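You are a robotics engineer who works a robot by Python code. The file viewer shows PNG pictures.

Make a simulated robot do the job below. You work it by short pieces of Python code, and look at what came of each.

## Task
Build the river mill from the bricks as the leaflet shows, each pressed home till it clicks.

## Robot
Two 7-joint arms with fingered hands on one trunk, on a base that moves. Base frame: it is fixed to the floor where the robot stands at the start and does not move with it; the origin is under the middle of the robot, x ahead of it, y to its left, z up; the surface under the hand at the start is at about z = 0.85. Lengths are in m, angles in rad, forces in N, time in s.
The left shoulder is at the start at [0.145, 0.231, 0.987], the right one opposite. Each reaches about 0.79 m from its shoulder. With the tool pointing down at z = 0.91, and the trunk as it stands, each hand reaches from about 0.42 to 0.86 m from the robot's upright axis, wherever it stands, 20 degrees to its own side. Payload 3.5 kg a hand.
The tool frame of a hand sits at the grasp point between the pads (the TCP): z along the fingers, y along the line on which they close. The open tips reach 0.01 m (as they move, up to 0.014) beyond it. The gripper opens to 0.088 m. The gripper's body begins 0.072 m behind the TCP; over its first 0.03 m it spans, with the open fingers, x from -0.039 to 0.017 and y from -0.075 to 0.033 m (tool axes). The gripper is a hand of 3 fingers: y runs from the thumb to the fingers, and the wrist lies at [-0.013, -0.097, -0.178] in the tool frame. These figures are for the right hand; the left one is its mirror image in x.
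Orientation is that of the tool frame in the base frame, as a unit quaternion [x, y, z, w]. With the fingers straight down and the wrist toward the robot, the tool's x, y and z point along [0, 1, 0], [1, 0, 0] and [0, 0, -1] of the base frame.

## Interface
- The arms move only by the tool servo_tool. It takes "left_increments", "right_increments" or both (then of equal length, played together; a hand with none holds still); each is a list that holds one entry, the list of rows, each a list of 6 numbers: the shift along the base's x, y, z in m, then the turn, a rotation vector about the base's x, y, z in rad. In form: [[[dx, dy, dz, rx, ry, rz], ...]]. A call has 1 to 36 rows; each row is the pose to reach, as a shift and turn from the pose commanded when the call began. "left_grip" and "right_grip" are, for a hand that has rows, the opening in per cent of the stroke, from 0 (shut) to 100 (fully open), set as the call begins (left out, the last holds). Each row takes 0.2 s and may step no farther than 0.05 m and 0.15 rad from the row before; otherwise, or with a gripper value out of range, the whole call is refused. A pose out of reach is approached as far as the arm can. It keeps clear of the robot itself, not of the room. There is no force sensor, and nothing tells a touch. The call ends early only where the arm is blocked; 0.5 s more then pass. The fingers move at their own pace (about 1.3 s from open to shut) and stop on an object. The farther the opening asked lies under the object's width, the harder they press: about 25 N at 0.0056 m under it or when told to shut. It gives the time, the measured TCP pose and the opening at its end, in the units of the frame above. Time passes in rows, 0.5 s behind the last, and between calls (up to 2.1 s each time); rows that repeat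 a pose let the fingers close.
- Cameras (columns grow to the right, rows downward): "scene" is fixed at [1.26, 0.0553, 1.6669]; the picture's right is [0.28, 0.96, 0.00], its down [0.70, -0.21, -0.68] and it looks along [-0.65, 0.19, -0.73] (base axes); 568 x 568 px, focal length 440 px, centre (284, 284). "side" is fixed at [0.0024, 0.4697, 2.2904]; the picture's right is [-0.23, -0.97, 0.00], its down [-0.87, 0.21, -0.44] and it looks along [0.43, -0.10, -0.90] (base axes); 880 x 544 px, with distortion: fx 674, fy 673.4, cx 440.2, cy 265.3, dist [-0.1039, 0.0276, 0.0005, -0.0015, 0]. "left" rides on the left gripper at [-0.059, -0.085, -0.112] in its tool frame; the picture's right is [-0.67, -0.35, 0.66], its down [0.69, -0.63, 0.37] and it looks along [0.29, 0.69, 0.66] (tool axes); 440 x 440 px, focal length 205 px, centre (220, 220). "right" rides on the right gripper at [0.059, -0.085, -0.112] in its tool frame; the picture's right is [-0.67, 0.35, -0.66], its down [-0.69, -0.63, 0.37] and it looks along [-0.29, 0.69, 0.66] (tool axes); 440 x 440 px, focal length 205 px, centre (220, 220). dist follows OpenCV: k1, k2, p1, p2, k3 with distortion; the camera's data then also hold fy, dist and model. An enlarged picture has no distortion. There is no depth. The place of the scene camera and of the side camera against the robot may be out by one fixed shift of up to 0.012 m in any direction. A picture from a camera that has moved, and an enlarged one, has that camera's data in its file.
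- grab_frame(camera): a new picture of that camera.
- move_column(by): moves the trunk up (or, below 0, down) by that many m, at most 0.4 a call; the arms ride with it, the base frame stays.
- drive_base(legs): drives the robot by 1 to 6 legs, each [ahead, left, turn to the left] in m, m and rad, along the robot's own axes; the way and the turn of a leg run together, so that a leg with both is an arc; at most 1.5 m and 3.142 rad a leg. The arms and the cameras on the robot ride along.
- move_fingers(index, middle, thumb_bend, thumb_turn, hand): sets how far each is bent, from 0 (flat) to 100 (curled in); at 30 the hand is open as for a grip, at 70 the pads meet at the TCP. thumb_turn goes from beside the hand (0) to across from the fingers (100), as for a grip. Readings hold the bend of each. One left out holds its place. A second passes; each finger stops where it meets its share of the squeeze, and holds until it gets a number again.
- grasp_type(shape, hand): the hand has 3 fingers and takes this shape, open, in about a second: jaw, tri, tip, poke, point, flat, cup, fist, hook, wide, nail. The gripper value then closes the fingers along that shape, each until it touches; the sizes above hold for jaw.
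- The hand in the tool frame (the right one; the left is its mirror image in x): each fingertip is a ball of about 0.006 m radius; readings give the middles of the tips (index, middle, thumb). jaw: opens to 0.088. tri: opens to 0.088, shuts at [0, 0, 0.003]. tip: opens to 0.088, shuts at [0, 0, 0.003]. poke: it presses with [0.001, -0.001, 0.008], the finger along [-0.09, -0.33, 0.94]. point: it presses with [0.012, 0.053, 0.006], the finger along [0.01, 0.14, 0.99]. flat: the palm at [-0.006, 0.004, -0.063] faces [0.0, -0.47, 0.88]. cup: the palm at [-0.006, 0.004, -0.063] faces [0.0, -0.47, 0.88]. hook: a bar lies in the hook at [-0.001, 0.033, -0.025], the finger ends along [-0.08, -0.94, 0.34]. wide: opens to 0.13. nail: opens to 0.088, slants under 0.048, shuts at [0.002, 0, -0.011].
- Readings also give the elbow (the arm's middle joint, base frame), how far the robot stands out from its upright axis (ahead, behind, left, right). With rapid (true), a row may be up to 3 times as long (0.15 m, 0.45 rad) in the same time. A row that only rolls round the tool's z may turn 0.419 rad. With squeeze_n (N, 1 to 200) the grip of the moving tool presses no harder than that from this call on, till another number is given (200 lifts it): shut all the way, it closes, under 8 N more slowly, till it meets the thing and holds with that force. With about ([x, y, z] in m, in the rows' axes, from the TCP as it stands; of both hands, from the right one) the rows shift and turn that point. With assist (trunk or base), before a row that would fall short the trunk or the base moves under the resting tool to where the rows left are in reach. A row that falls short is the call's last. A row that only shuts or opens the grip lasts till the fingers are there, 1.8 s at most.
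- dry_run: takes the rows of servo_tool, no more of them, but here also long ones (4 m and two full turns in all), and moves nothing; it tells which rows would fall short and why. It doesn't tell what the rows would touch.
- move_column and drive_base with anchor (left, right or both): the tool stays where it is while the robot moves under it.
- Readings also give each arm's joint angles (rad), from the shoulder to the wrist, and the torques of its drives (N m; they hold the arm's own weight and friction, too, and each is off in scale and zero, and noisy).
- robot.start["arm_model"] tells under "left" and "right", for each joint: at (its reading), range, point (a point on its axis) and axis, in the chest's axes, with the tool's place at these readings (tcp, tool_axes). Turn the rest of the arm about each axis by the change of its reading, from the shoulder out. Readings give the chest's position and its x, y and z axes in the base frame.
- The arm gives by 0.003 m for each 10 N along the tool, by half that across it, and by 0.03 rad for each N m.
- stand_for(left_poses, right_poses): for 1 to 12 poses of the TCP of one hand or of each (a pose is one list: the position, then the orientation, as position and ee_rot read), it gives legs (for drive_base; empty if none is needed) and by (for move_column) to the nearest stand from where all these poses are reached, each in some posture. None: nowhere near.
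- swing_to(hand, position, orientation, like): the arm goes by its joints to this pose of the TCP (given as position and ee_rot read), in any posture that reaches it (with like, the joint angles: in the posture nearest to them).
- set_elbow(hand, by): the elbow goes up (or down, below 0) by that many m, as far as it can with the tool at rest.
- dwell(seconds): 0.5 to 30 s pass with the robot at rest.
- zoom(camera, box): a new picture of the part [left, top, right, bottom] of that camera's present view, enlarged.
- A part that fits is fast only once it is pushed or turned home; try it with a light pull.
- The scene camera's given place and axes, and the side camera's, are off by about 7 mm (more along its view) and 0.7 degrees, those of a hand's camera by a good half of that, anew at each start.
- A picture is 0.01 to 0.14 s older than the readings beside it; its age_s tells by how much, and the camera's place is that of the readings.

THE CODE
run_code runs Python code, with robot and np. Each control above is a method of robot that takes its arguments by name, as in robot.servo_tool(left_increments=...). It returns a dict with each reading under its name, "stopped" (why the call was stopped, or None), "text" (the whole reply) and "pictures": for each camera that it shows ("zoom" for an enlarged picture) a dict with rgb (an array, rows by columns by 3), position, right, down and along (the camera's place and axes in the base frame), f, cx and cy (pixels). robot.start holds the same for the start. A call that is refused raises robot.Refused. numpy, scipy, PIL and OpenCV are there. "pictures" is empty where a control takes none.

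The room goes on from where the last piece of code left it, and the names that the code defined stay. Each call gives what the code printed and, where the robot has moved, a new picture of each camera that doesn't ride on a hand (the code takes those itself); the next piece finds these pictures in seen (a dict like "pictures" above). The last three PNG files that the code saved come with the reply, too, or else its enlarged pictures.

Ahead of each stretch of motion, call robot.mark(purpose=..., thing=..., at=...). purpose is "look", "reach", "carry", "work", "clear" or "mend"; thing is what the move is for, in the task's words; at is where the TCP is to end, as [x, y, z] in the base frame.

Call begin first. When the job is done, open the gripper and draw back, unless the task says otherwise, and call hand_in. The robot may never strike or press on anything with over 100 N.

Request:
begin()

```text
The code runs in /workdir/runs/start0.
t: 0.0
left_position: [0.5185, 0.2281, 1.0859]
left_ee_rot: [0.706, 0.708, 0.002, 0.0]
left_finger_gap: 0.0875
left_shape: jaw
left_bend: [30.0, 30.0, 30.0, 97.0]
left_fingertips: [[-0.0047, 0.0484, 0.0017], [0.0093, 0.05, 0.0035], [0.0005, -0.0497, 0.0013]]
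left_joint angles: [2.218, 1.4, -0.925, 1.897, 2.416, -2.267, 1.826]
left_joint torques: [8.07, 0.88, 6.12, -2.05, -0.44, -0.03, 0.11]
left_elbow: [0.3186, 0.4465, 1.113]
right_position: [0.4877, -0.1469, 1.1846]
right_ee_rot: [0.707, 0.707, -0.001, -0.001]
right_finger_gap: 0.0874
right_shape: jaw
right_bend: [30.0, 30.0, 30.0, 97.0]
right_fingertips: [[0.0052, 0.049, 0.0016], [-0.0091, 0.0498, 0.0029], [0.0, -0.0499, 0.0016]]
right_joint angles: [2.803, 1.265, -1.408, 1.637, -2.094, 2.206, -2.923]
right_joint torques: [8.0, -2.79, 4.17, -3.69, -0.28, -0.12, 0.17]
right_elbow: [0.2862, -0.3945, 1.2017]
trunk travel left (down, up): [-0.075, 0.38]
robot x, y, heading: [0.0014, 0.0013, -0.001]
stands out: [0.582, 0.244, 0.531, 0.444]
chest position: [0.0852, 0.0133, 0.9809]
chest axes: [[0.9281, -0.005, -0.3722], [0.0, 0.9999, -0.0133], [0.3722, 0.0123, 0.9281]]
at 0 s; pictures: scene, side
```

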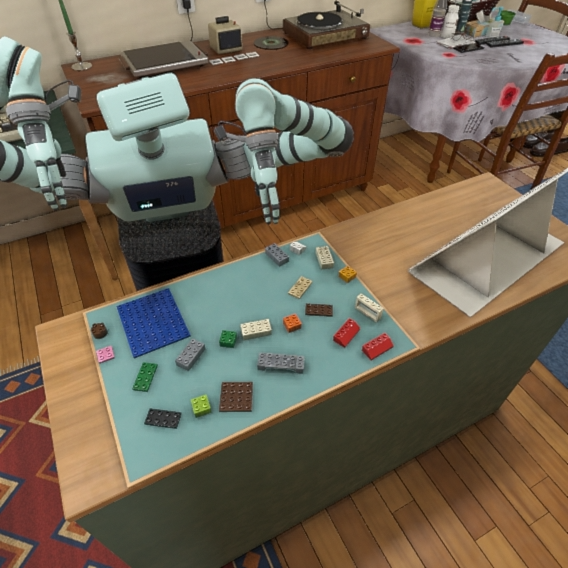

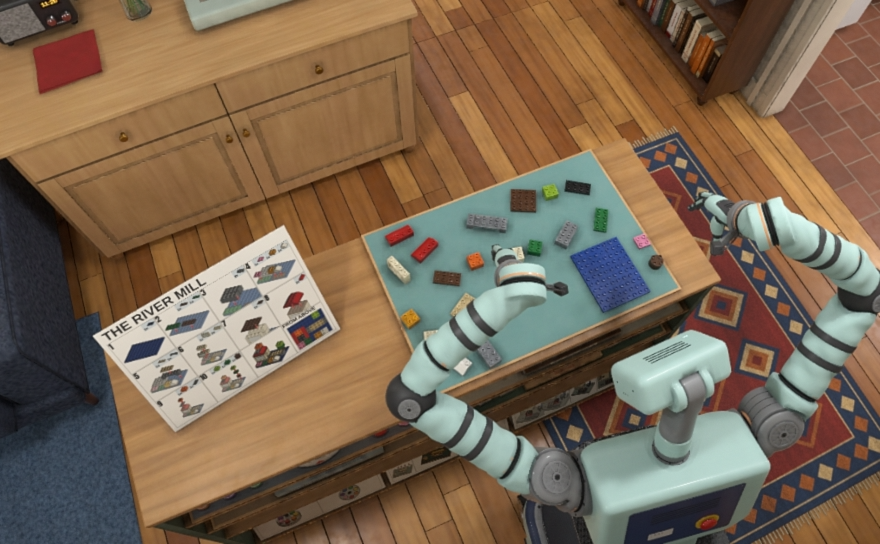

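```python
from PIL import Image
import cv2
def save(p,name,scale=1):
    im=Image.fromarray(np.asarray(p['rgb'] if isinstance(p,dict) else p).astype(np.uint8))
    if scale!=1: im=im.resize((int(im.width*scale),int(im.height*scale)),Image.LANCZOS)
    im.save(name)
r=robot.zoom(camera='side',box=[85,215,345,440])
p=r['pictures']['zoom']; print({k:v for k,v in p.items() if k!='rgb'},p['rgb'].shape)
save(p,'leaf.png')
print(robot.start.keys())
print(robot.start['arm_model'])
for c,p in robot.start['pictures'].items(): print(c,{k:v for k,v in p.items() if k!='rgb'})
```

```text
{'position': array([0.0024, 0.4697, 2.2904]), 'right': array([-0.2311, -0.9729,  0.    ]), 'down': array([-0.8743,  0.2076, -0.4387]), 'along': array([ 0.4268, -0.1014, -0.8987]), 'f': 1571.4, 'cx': 978.7, 'cy': 120.8, 'age_s': 0.02} (542, 880, 3)
dict_keys(['stopped', 'text', 't', 'left_position', 'left_ee_rot', 'left_finger_gap', 'left_shape', 'left_bend', 'left_fingertips', 'left_joint angles', 'left_joint torques', 'left_elbow', 'right_position', 'right_ee_rot', 'right_finger_gap', 'right_shape', 'right_bend', 'right_fingertips', 'right_joint angles', 'right_joint torques', 'right_elbow', 'trunk travel left (down, up)', 'robot x, y, heading', 'stands out', 'chest position', 'chest axes', 'pictures', 'arm_model'])
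{'left': {'at': [2.21901, 1.39993, -0.92433, 1.89735, 2.41571, -2.26648, 1.82561], 'range': [[-1.15192, 2.96706], [-0.40143, 2.56563], [-2.56563, 2.56563], [0.03491, 2.51327], [-2.86234, 2.86234], [-2.86234, 2.86234], [-3.00197, 3.00197]], 'point': [[0.0352, 0.1602, 0.0002], [0.0507, 0.2178, 0.0315], [0.0828, 0.287, 0.0799], [0.1636, 0.4304, 0.2147], [0.1823, 0.3691, 0.2861], [0.1976, 0.2066, 0.3917], [0.2448, 0.2079, 0.3636]], 'axis': [[0.0061, -0.9516, -0.3073], [-0.606, -0.2479, 0.7559], [-0.3555, -0.7657, -0.5361], [0.9124, -0.1596, -0.377], [-0.0783, 0.8358, -0.5435], [-0.861, 0.2195, -0.4588], [-0.8593, -0.024, 0.511]], 'slides': [False, False, False, False, False, False, False], 'tcp': [0.3547, 0.1992, 0.2636], 'tool_axes': [[-0.0125, 0.9996, 0.0259], [0.9255, 0.0017, 0.3787], [0.3785, 0.0287, -0.9252]]}, 'right': {'at': [2.803, 1.26484, -1.409, 1.63677, -2.09387, 2.20627, -2.92325], 'range': [[-1.15192, 2.96706], [-0.40143, 2.56563], [-2.56563, 2.56563], [0.03491, 2.51327], [-2.86234, 2.86234], [-2.86234, 2.86234], [-3.00197, 3.00197]], 'point': [[0.0369, -0.1858, -0.0041], [0.0436, -0.2422, 0.0322], [0.0607, -0.2996, 0.0999], [0.1037, -0.4111, 0.2759], [0.1184, -0.3536, 0.3513], [0.1374, -0.1958, 0.4631], [0.1846, -0.1947, 0.4349]], 'axis': [[0.0034, -0.9589, 0.2837], [0.9451, -0.0896, -0.3142], [0.1888, -0.6349, 0.7492], [-0.9757, -0.0351, 0.2162], [0.0982, 0.812, 0.5754], [0.3244, 0.8584, -0.3975], [0.8575, 0.0206, -0.5141]], 'slides': [False, False, False, False, False, False, False], 'tcp': [0.2938, -0.1785, 0.335], 'tool_axes': [[-0.0095, 0.9997, 0.0243], [0.9269, -0.0003, 0.3753], [0.3752, 0.026, -0.9266]]}}
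scene {'position': array([1.26  , 0.0553, 1.6669]), 'right': array([0.2815, 0.9596, 0.    ]), 'down': array([ 0.704 , -0.2065, -0.6795]), 'along': array([-0.652 ,  0.1912, -0.7337]), 'f': 439.7, 'cx': 284.0, 'cy': 284.0, 'age_s': 0.028}
right {'position': array([ 0.4034, -0.0876,  1.2984]), 'right': array([ 0.3487, -0.6692,  0.6561]), 'down': array([-0.63  , -0.6856, -0.3646]), 'along': array([ 0.6939, -0.2863, -0.6608]), 'f': 205.1, 'cx': 220.0, 'cy': 220.0, 'age_s': 0.049}
left {'position': array([0.4338, 0.1692, 1.1971]), 'right': array([-0.345 , -0.6701, -0.6572]), 'down': array([-0.6309,  0.684 , -0.3664]), 'along': array([ 0.695 ,  0.2882, -0.6587]), 'f': 205.1, 'cx': 220.0, 'cy': 220.0, 'age_s': 0.02}
side {'position': array([0.0024, 0.4697, 2.2904]), 'right': array([-0.2311, -0.9729,  0.    ]), 'down': array([-0.8743,  0.2076, -0.4387]), 'along': array([ 0.4268, -0.1014, -0.8987]), 'f': 674.0, 'cx': 440.2, 'cy': 265.3, 'fy': 673.4, 'dist': array([-0.1039,  0.0276,  0.0005, -0.0015,  0.    ]), 'model': 'radial', 'age_s': 0.02}
at 0 s; pictures: leaf.png
```

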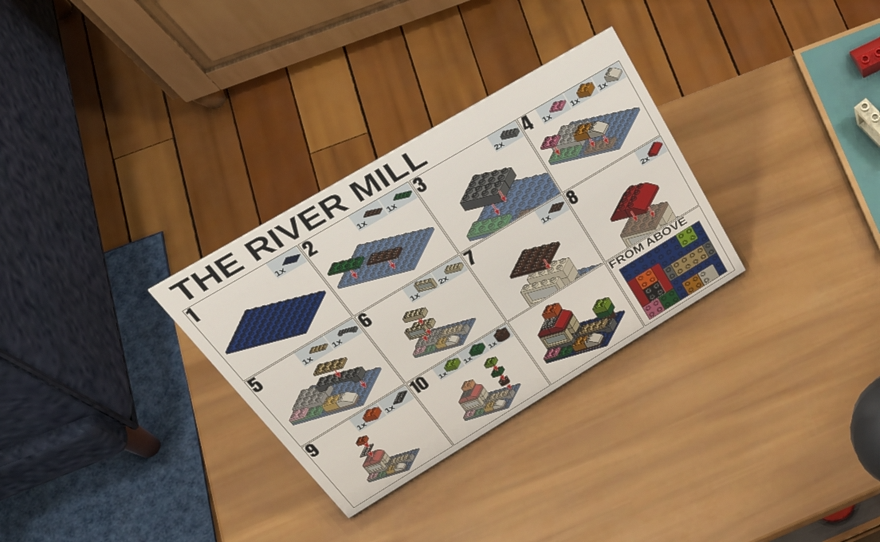

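```python
def ray(p,u,v):
    x=(u-p['cx'])/p['f']; y=(v-p['cy'])/p.get('fy',p['f'])
    if 'dist' in p and p['dist'] is not None:
        K=np.array([[p['f'],0,p['cx']],[0,p.get('fy',p['f']),p['cy']],[0,0,1]])
        x,y=cv2.undistortPoints(np.array([[[u,v]]],float),K,np.array(p['dist'],float))[0,0]
    d=np.array(p['along'])+x*np.array(p['right'])+y*np.array(p['down'])
    return d/np.linalg.norm(d)
def proj(p,P):
    P=np.asarray(P,float); d=P-np.array(p['position'])
    z=d@np.array(p['along']); x=d@np.array(p['right'])/z; y=d@np.array(p['down'])/z
    if 'dist' in p and p['dist'] is not None:
        k1,k2,p1,p2,k3=p['dist']; r2=x*x+y*y; s=1+k1*r2+k2*r2*r2+k3*r2**3
        x,y=x*s+2*p1*x*y+p2*(r2+2*x*x), y*s+p1*(r2+2*y*y)+2*p2*x*y
    return np.stack([p['cx']+p['f']*x,p['cy']+p.get('fy',p['f'])*y],-1)
def onz(p,u,v,z):
    d=ray(p,u,v); o=np.array(p['position']); return o+d*(z-o[2])/d[2]
pz=r['pictures']['zoom']
corn=[(148,290),(612,26),(746,270),(350,518)]
rays=np.array([ray(pz,*c) for c in corn])
# homography leaflet (u,v) -> direction
W,H=2400,1600
nc=np.array([[d@pz['right']/(d@pz['along']),d@pz['down']/(d@pz['along'])] for d in rays],np.float32)
Hm=cv2.getPerspectiveTransform(np.array([[0,0],[W,0],[W,H],[0,H]],np.float32),nc)
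tiles=[]
for bx in [85,170,230]:
    for by in [215,280,345]:
        t=robot.zoom(camera='side',box=[bx,by,bx+140,by+87])['pictures']['zoom']; tiles.append(t)
print(tiles[0]['f'],tiles[0]['rgb'].shape)
def leafrect(tiles):
    uu,vv=np.meshgrid(np.arange(W),np.arange(H))
    q=np.stack([uu,vv,np.ones_like(uu)],-1)@Hm.T; x=q[...,0]/q[...,2]; y=q[...,1]/q[...,2]
    acc=np.zeros((H,W,3)); wt=np.zeros((H,W))
    for t in tiles:
        mu=(t['cx']+t['f']*x).astype(np.float32); mv=(t['cy']+t['f']*y).astype(np.float32)
        im=cv2.remap(t['rgb'].astype(np.float32),mu,mv,cv2.INTER_CUBIC)
        h,w=t['rgb'].shape[:2]
        ww=np.clip(np.minimum(np.minimum(mu-2,w-3-mu),np.minimum(mv-2,h-3-mv)),0,30)
        acc+=im*ww[...,None]; wt+=ww
    return np.clip(acc/np.maximum(wt,1e-6)[...,None],0,255), wt
L,wt=leafrect(tiles)
save(L,'leafrect.png',0.66)
```

```text
4017.6 (542, 880, 3)
at 0 s; pictures: leafrect.png
```

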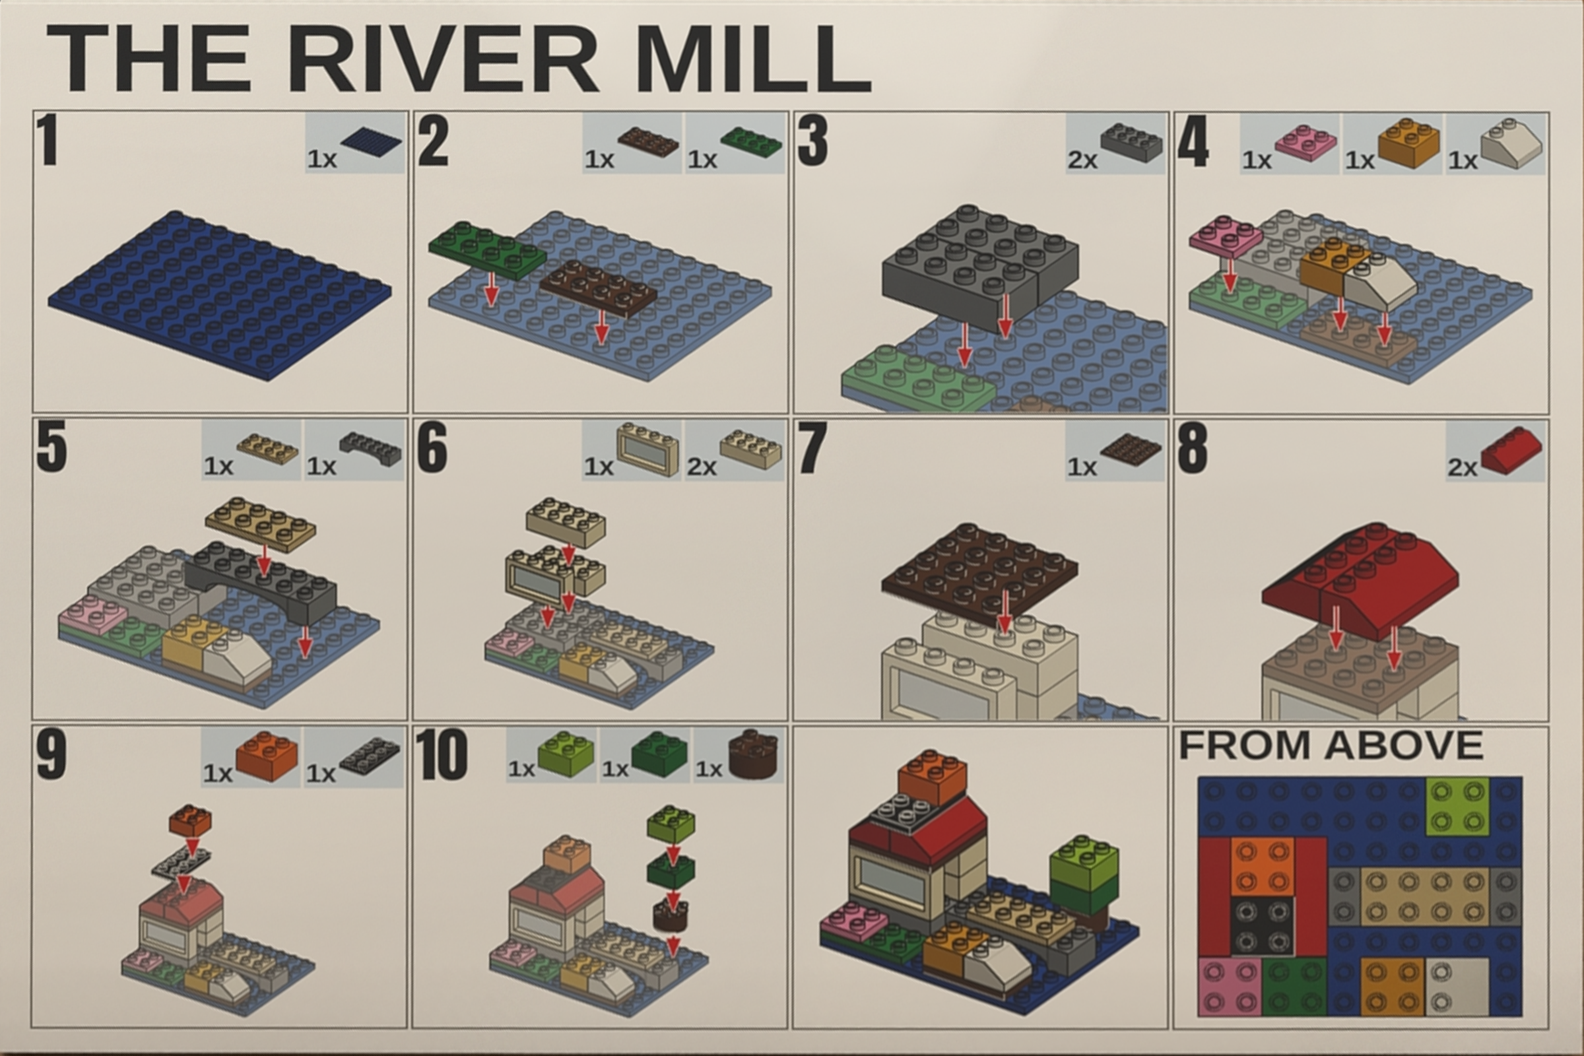

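```python
save(L[150:1100,30:1220],'a.png',1.3)
save(L[150:1100,1190:2380],'b.png',1.3)
save(L[1080:1600,600:2380],'c.png',1.0)
```

```text
at 0 s; pictures: a.png, b.png, c.png
```

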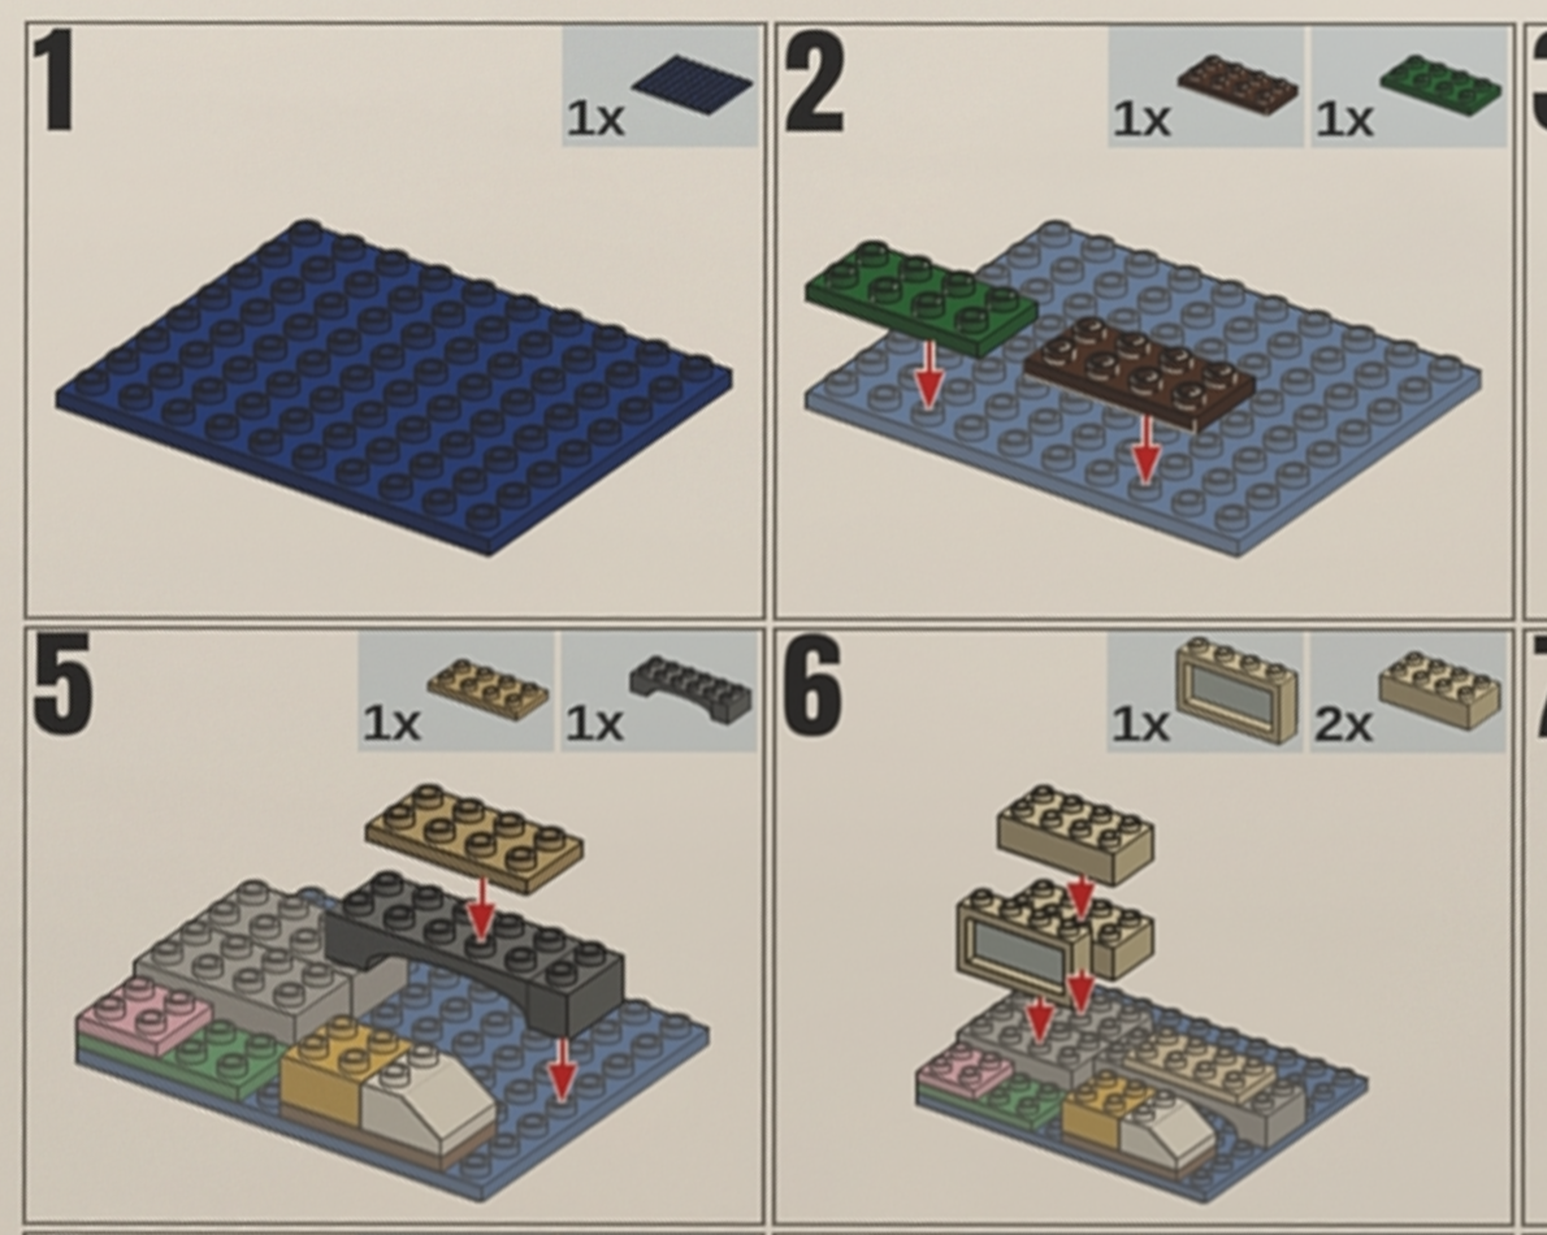

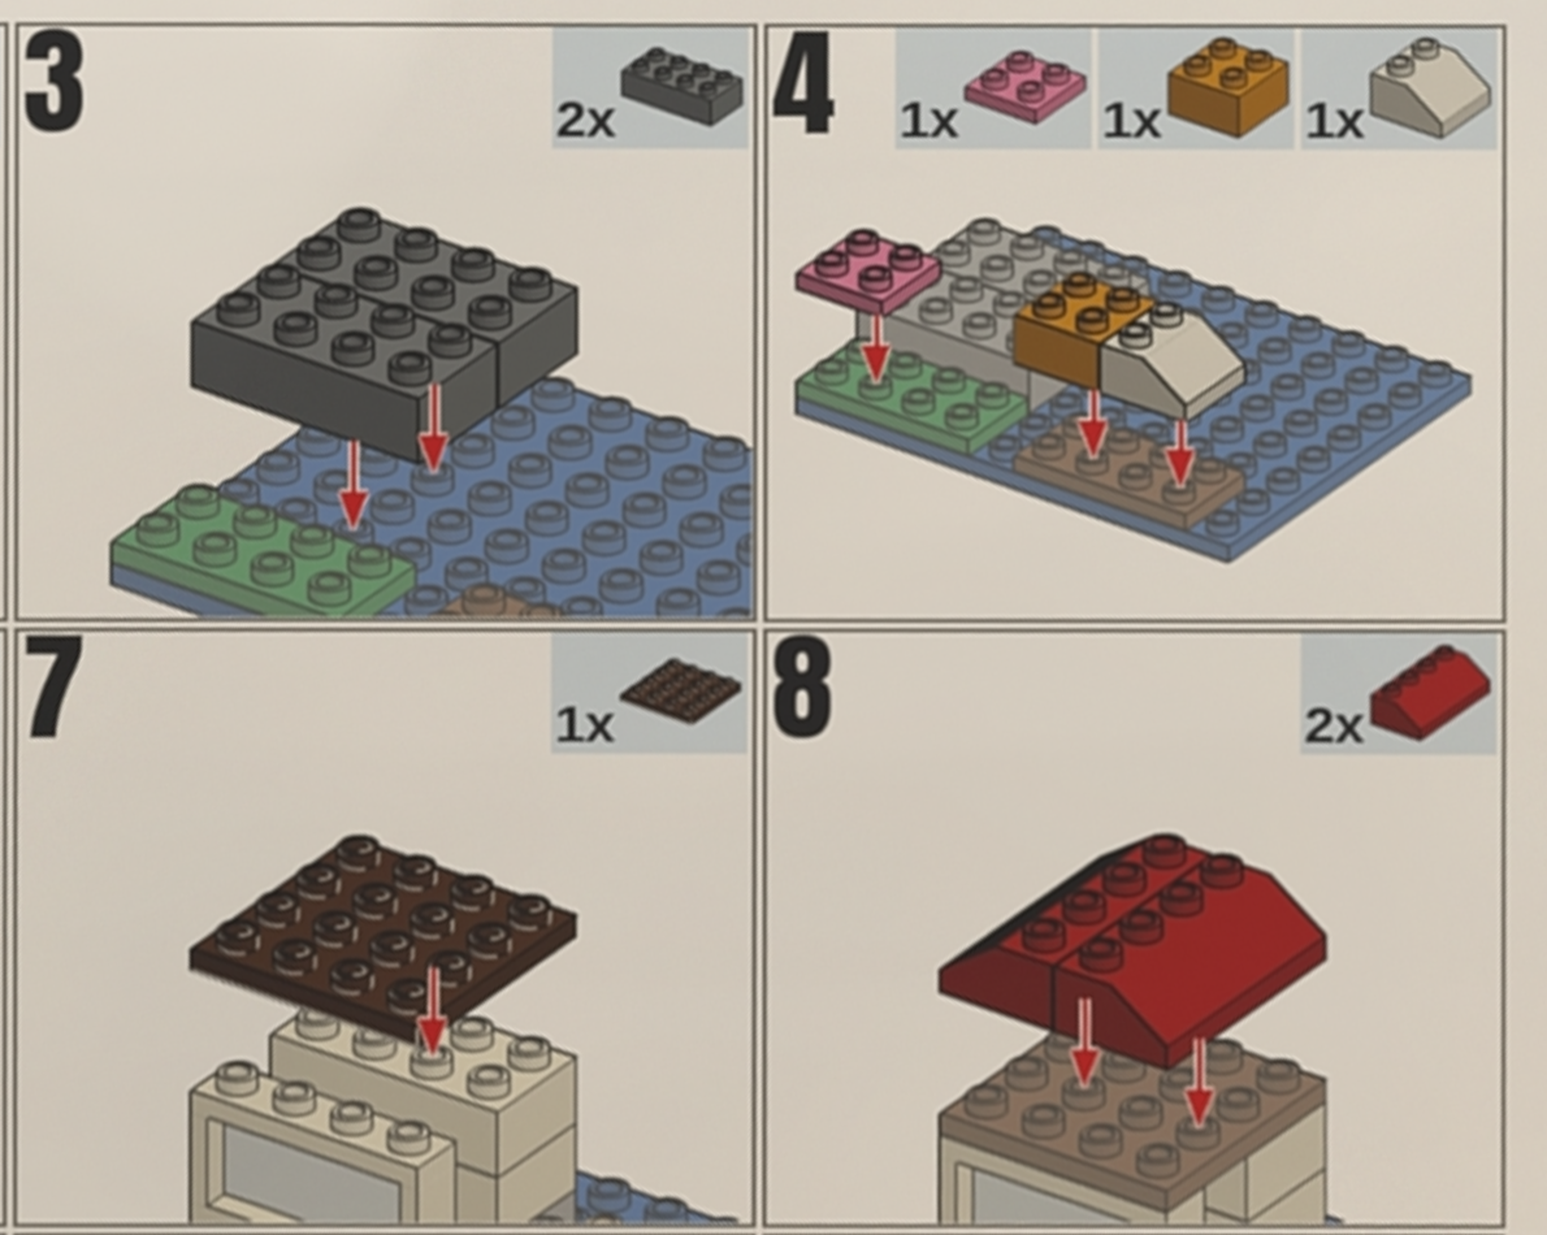

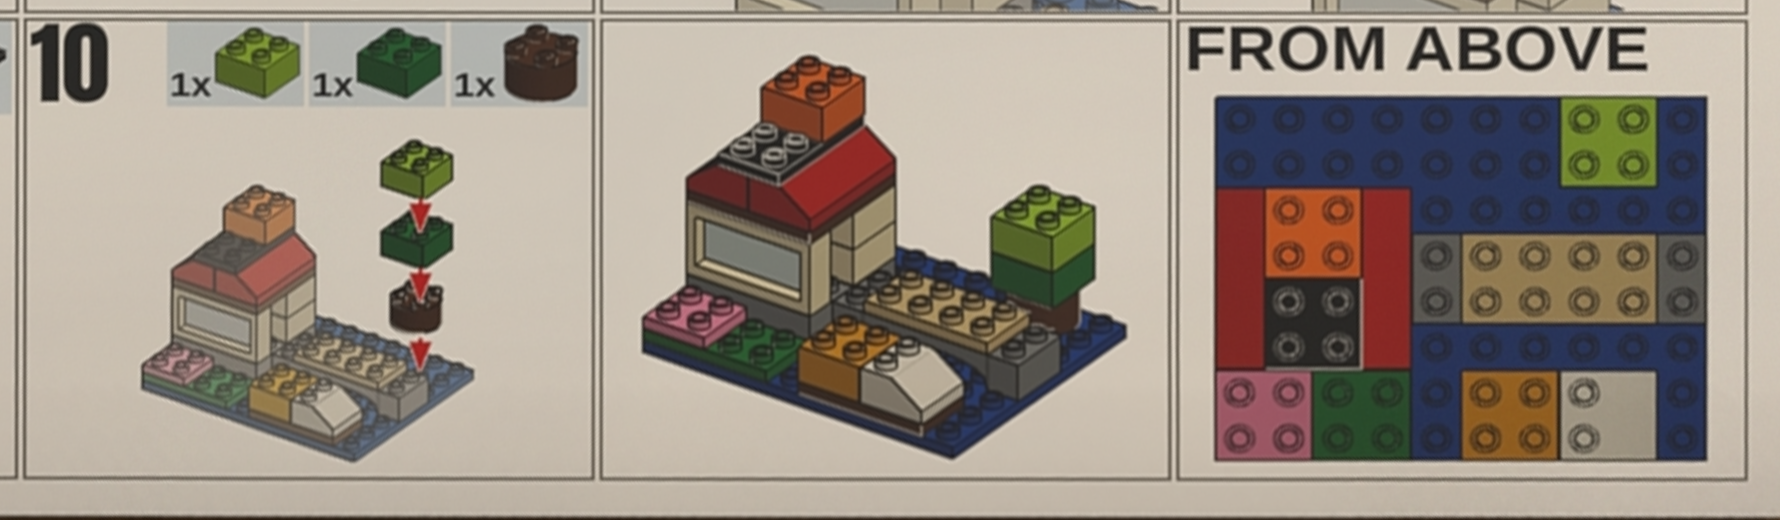

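```python
a=robot.zoom(camera='scene',box=[70,215,430,495])['pictures']['zoom']; save(a,'a.png',1.8)
b=robot.zoom(camera='side',box=[360,140,700,400])['pictures']['zoom']; save(b,'b.png',1.5)
print(a['rgb'].shape,a['f'],b['f'])
```

```text
(568, 568, 3) 693.8 1375.2
at 0 s; pictures: a.png, b.png
```

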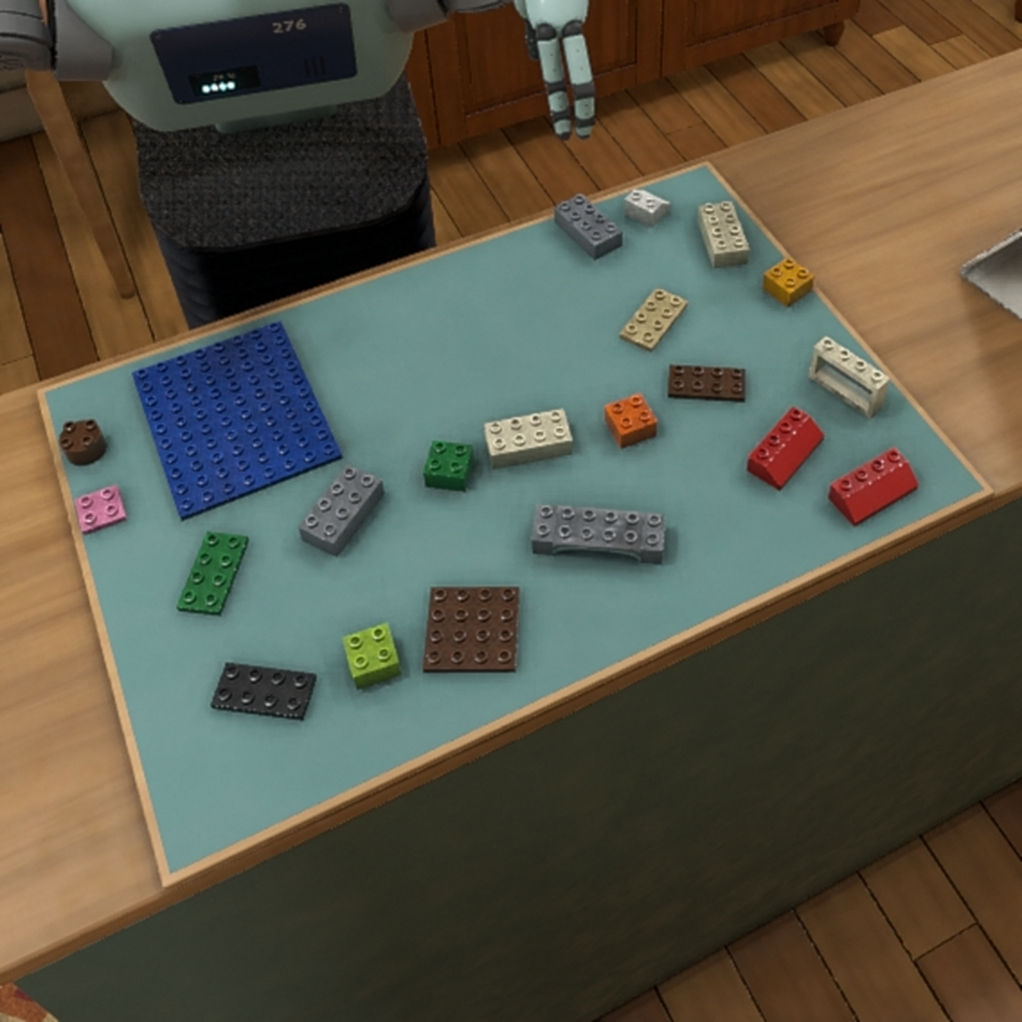

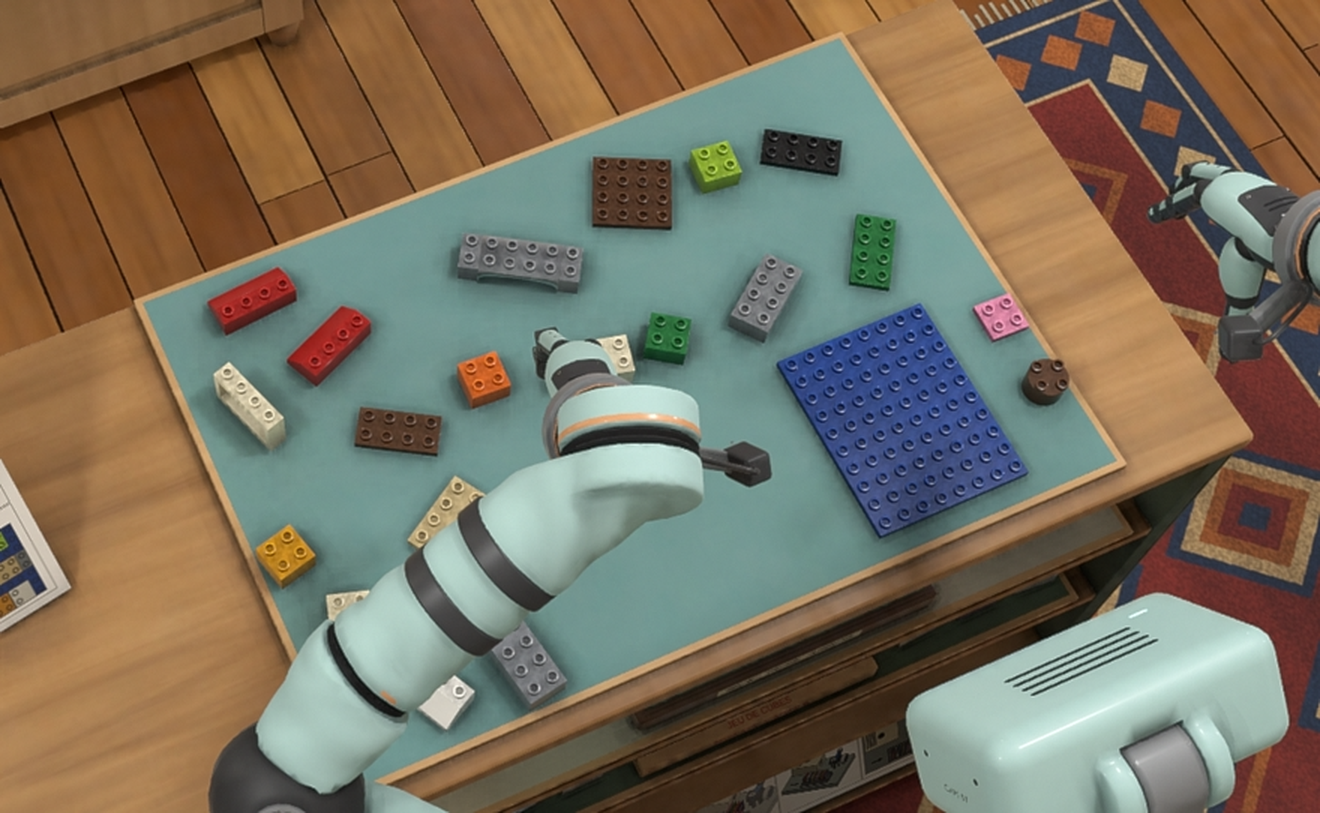

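```python
def tiles_for(cam,xr,yr,z,ref):
    # cover a world rectangle with 6x tiles
    w,h=(95,95) if cam=='scene' else (147,91)
    X,Y=np.meshgrid(np.linspace(*xr,40),np.linspace(*yr,60)); P=np.stack([X.ravel(),Y.ravel(),np.full(X.size,z)],-1)
    uv=proj(ref,P); out=[]
    u0,v0=uv.min(0); u1,v1=uv.max(0)
    for u in np.arange(u0-4,u1,w-10):
        for v in np.arange(v0-4,v1,h-10):
            if ((uv[:,0]>u+4)&(uv[:,0]<u+w-4)&(uv[:,1]>v+4)&(uv[:,1]<v+h-4)).any():
                out.append(robot.zoom(camera=cam,box=[int(u),int(v),int(u)+w,int(v)+h])['pictures']['zoom'])
    return out
def ortho(tiles,xr,yr,z,res):
    xs=np.arange(xr[1],xr[0],-res); ys=np.arange(yr[1],yr[0],-res)
    Y,X=np.meshgrid(ys,xs); P=np.stack([X,Y,np.full(X.shape,z)],-1)
    acc=np.zeros(X.shape+(3,)); wt=np.zeros(X.shape)
    for t in tiles:
        uv=proj(t,P).astype(np.float32); mu,mv=uv[...,0]-0.5,uv[...,1]-0.5
        im=cv2.remap(t['rgb'].astype(np.float32),mu,mv,cv2.INTER_CUBIC); h,w=t['rgb'].shape[:2]
        ww=np.clip(np.minimum(np.minimum(mu-2,w-3-mu),np.minimum(mv-2,h-3-mv)),0,30)
        acc+=im*ww[...,None]; wt+=ww
    return np.clip(acc/np.maximum(wt,1e-6)[...,None],0,255).astype(np.uint8)
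S0=robot.start['pictures']
for uv in [(85,311),(322,233),(419,348),(128,486)]: print(onz(S0['scene'],*uv,0.85))
for uv in [(679,286),(440,380),(363,236),(591,151)]: print(onz(S0['side'],*uv,0.85))
xr=(0.36,0.90); yr=(-0.25,0.52)
T_scene=tiles_for('scene',xr,yr,0.855,S0['scene']); T_side=tiles_for('side',xr,yr,0.855,S0['side'])
print(len(T_scene),len(T_side))
def grid(im,xr,yr,res,step=0.05):
    im=im.copy()
    for x in np.arange(np.ceil(xr[0]/step)*step,xr[1],step):
        v=int((xr[1]-x)/res); cv2.line(im,(0,v),(12,v),(255,255,0),1); cv2.putText(im,'%.2f'%x,(14,v+4),0,0.4,(255,255,0),1)
    for y in np.arange(np.ceil(yr[0]/step)*step,yr[1],step):
        u=int((yr[1]-y)/res); cv2.line(im,(u,0),(u,12),(255,255,0),1); cv2.putText(im,'%.2f'%y,(u-15,24),0,0.4,(255,255,0),1)
    return im
save(grid(ortho(T_scene,xr,yr,0.86,0.0005),xr,yr,0.0005),'a.png')
save(grid(ortho(T_side,xr,yr,0.86,0.0005),xr,yr,0.0005),'b.png')
```

```text
[ 0.48445239 -0.21415795  0.85      ]
[0.37518984 0.42712609 0.85      ]
[0.80563271 0.5024705  0.85      ]
[ 0.92534638 -0.13537694  0.85      ]
[ 0.50208443 -0.23249323  0.85      ]
[0.41297937 0.37250969 0.85      ]
[0.8071025  0.47151532 0.85      ]
[ 0.91956009 -0.15425333  0.85      ]
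16 11
at 0 s; pictures: a.png, b.png
```

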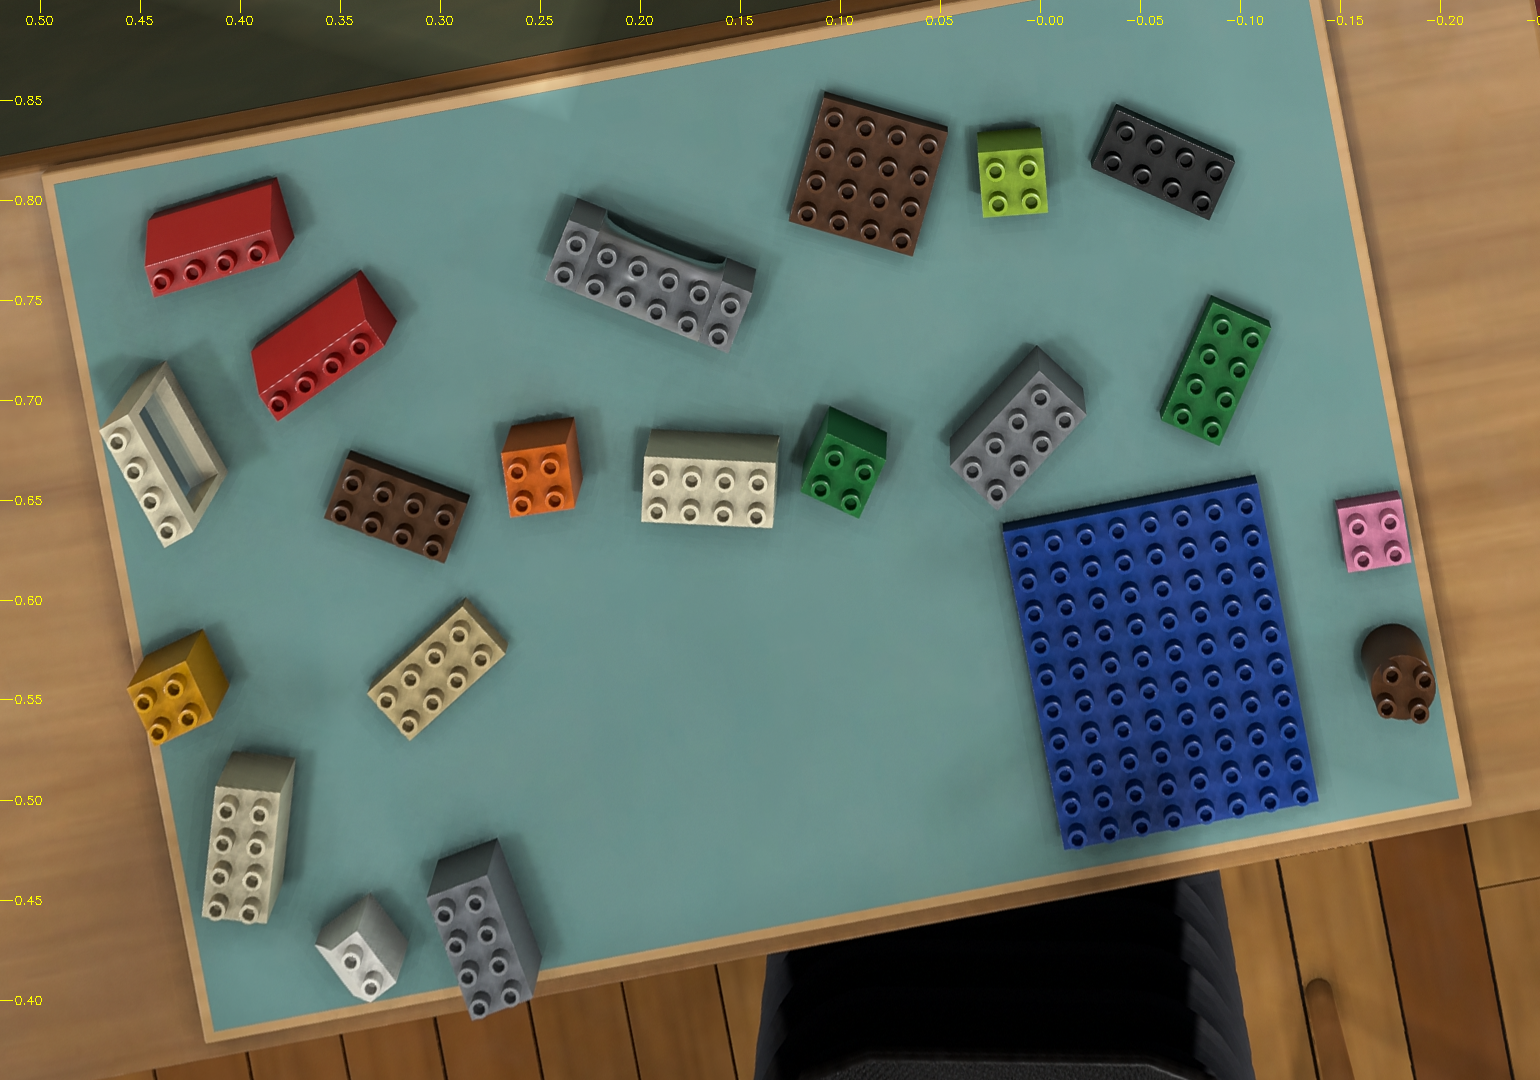

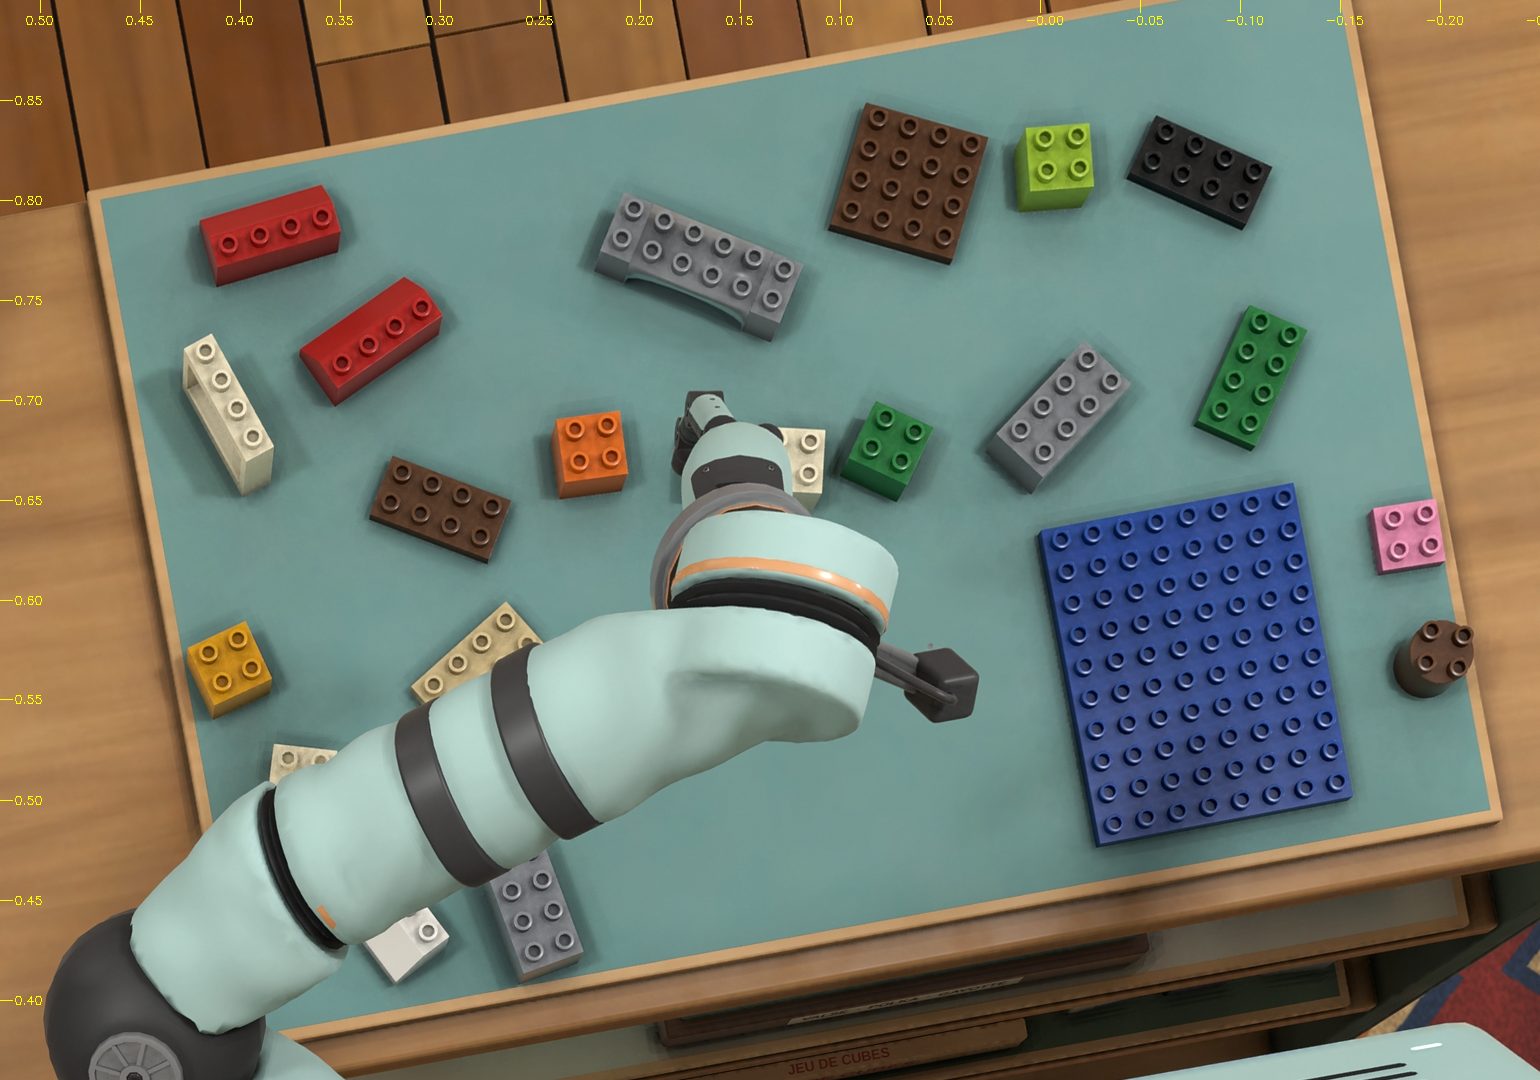

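```python
l=robot.grab_frame(camera='left'); rr=robot.grab_frame(camera='right')
print(l['text'])
save(np.hstack([l['pictures']['left']['rgb'],rr['pictures']['right']['rgb']]),'a.png',1.8)
a=robot.zoom(camera='scene',box=[225,135,320,230])['pictures']['zoom']
b=robot.zoom(camera='scene',box=[5,120,100,215])['pictures']['zoom']
save(np.hstack([a['rgb'],b['rgb']]),'b.png',1.3)
c=robot.zoom(camera='side',box=[660,175,807,266])['pictures']['zoom']; save(c,'c.png',1.3)
```

```text
taken
at 0 s; pictures: a.png, b.png, c.png
```

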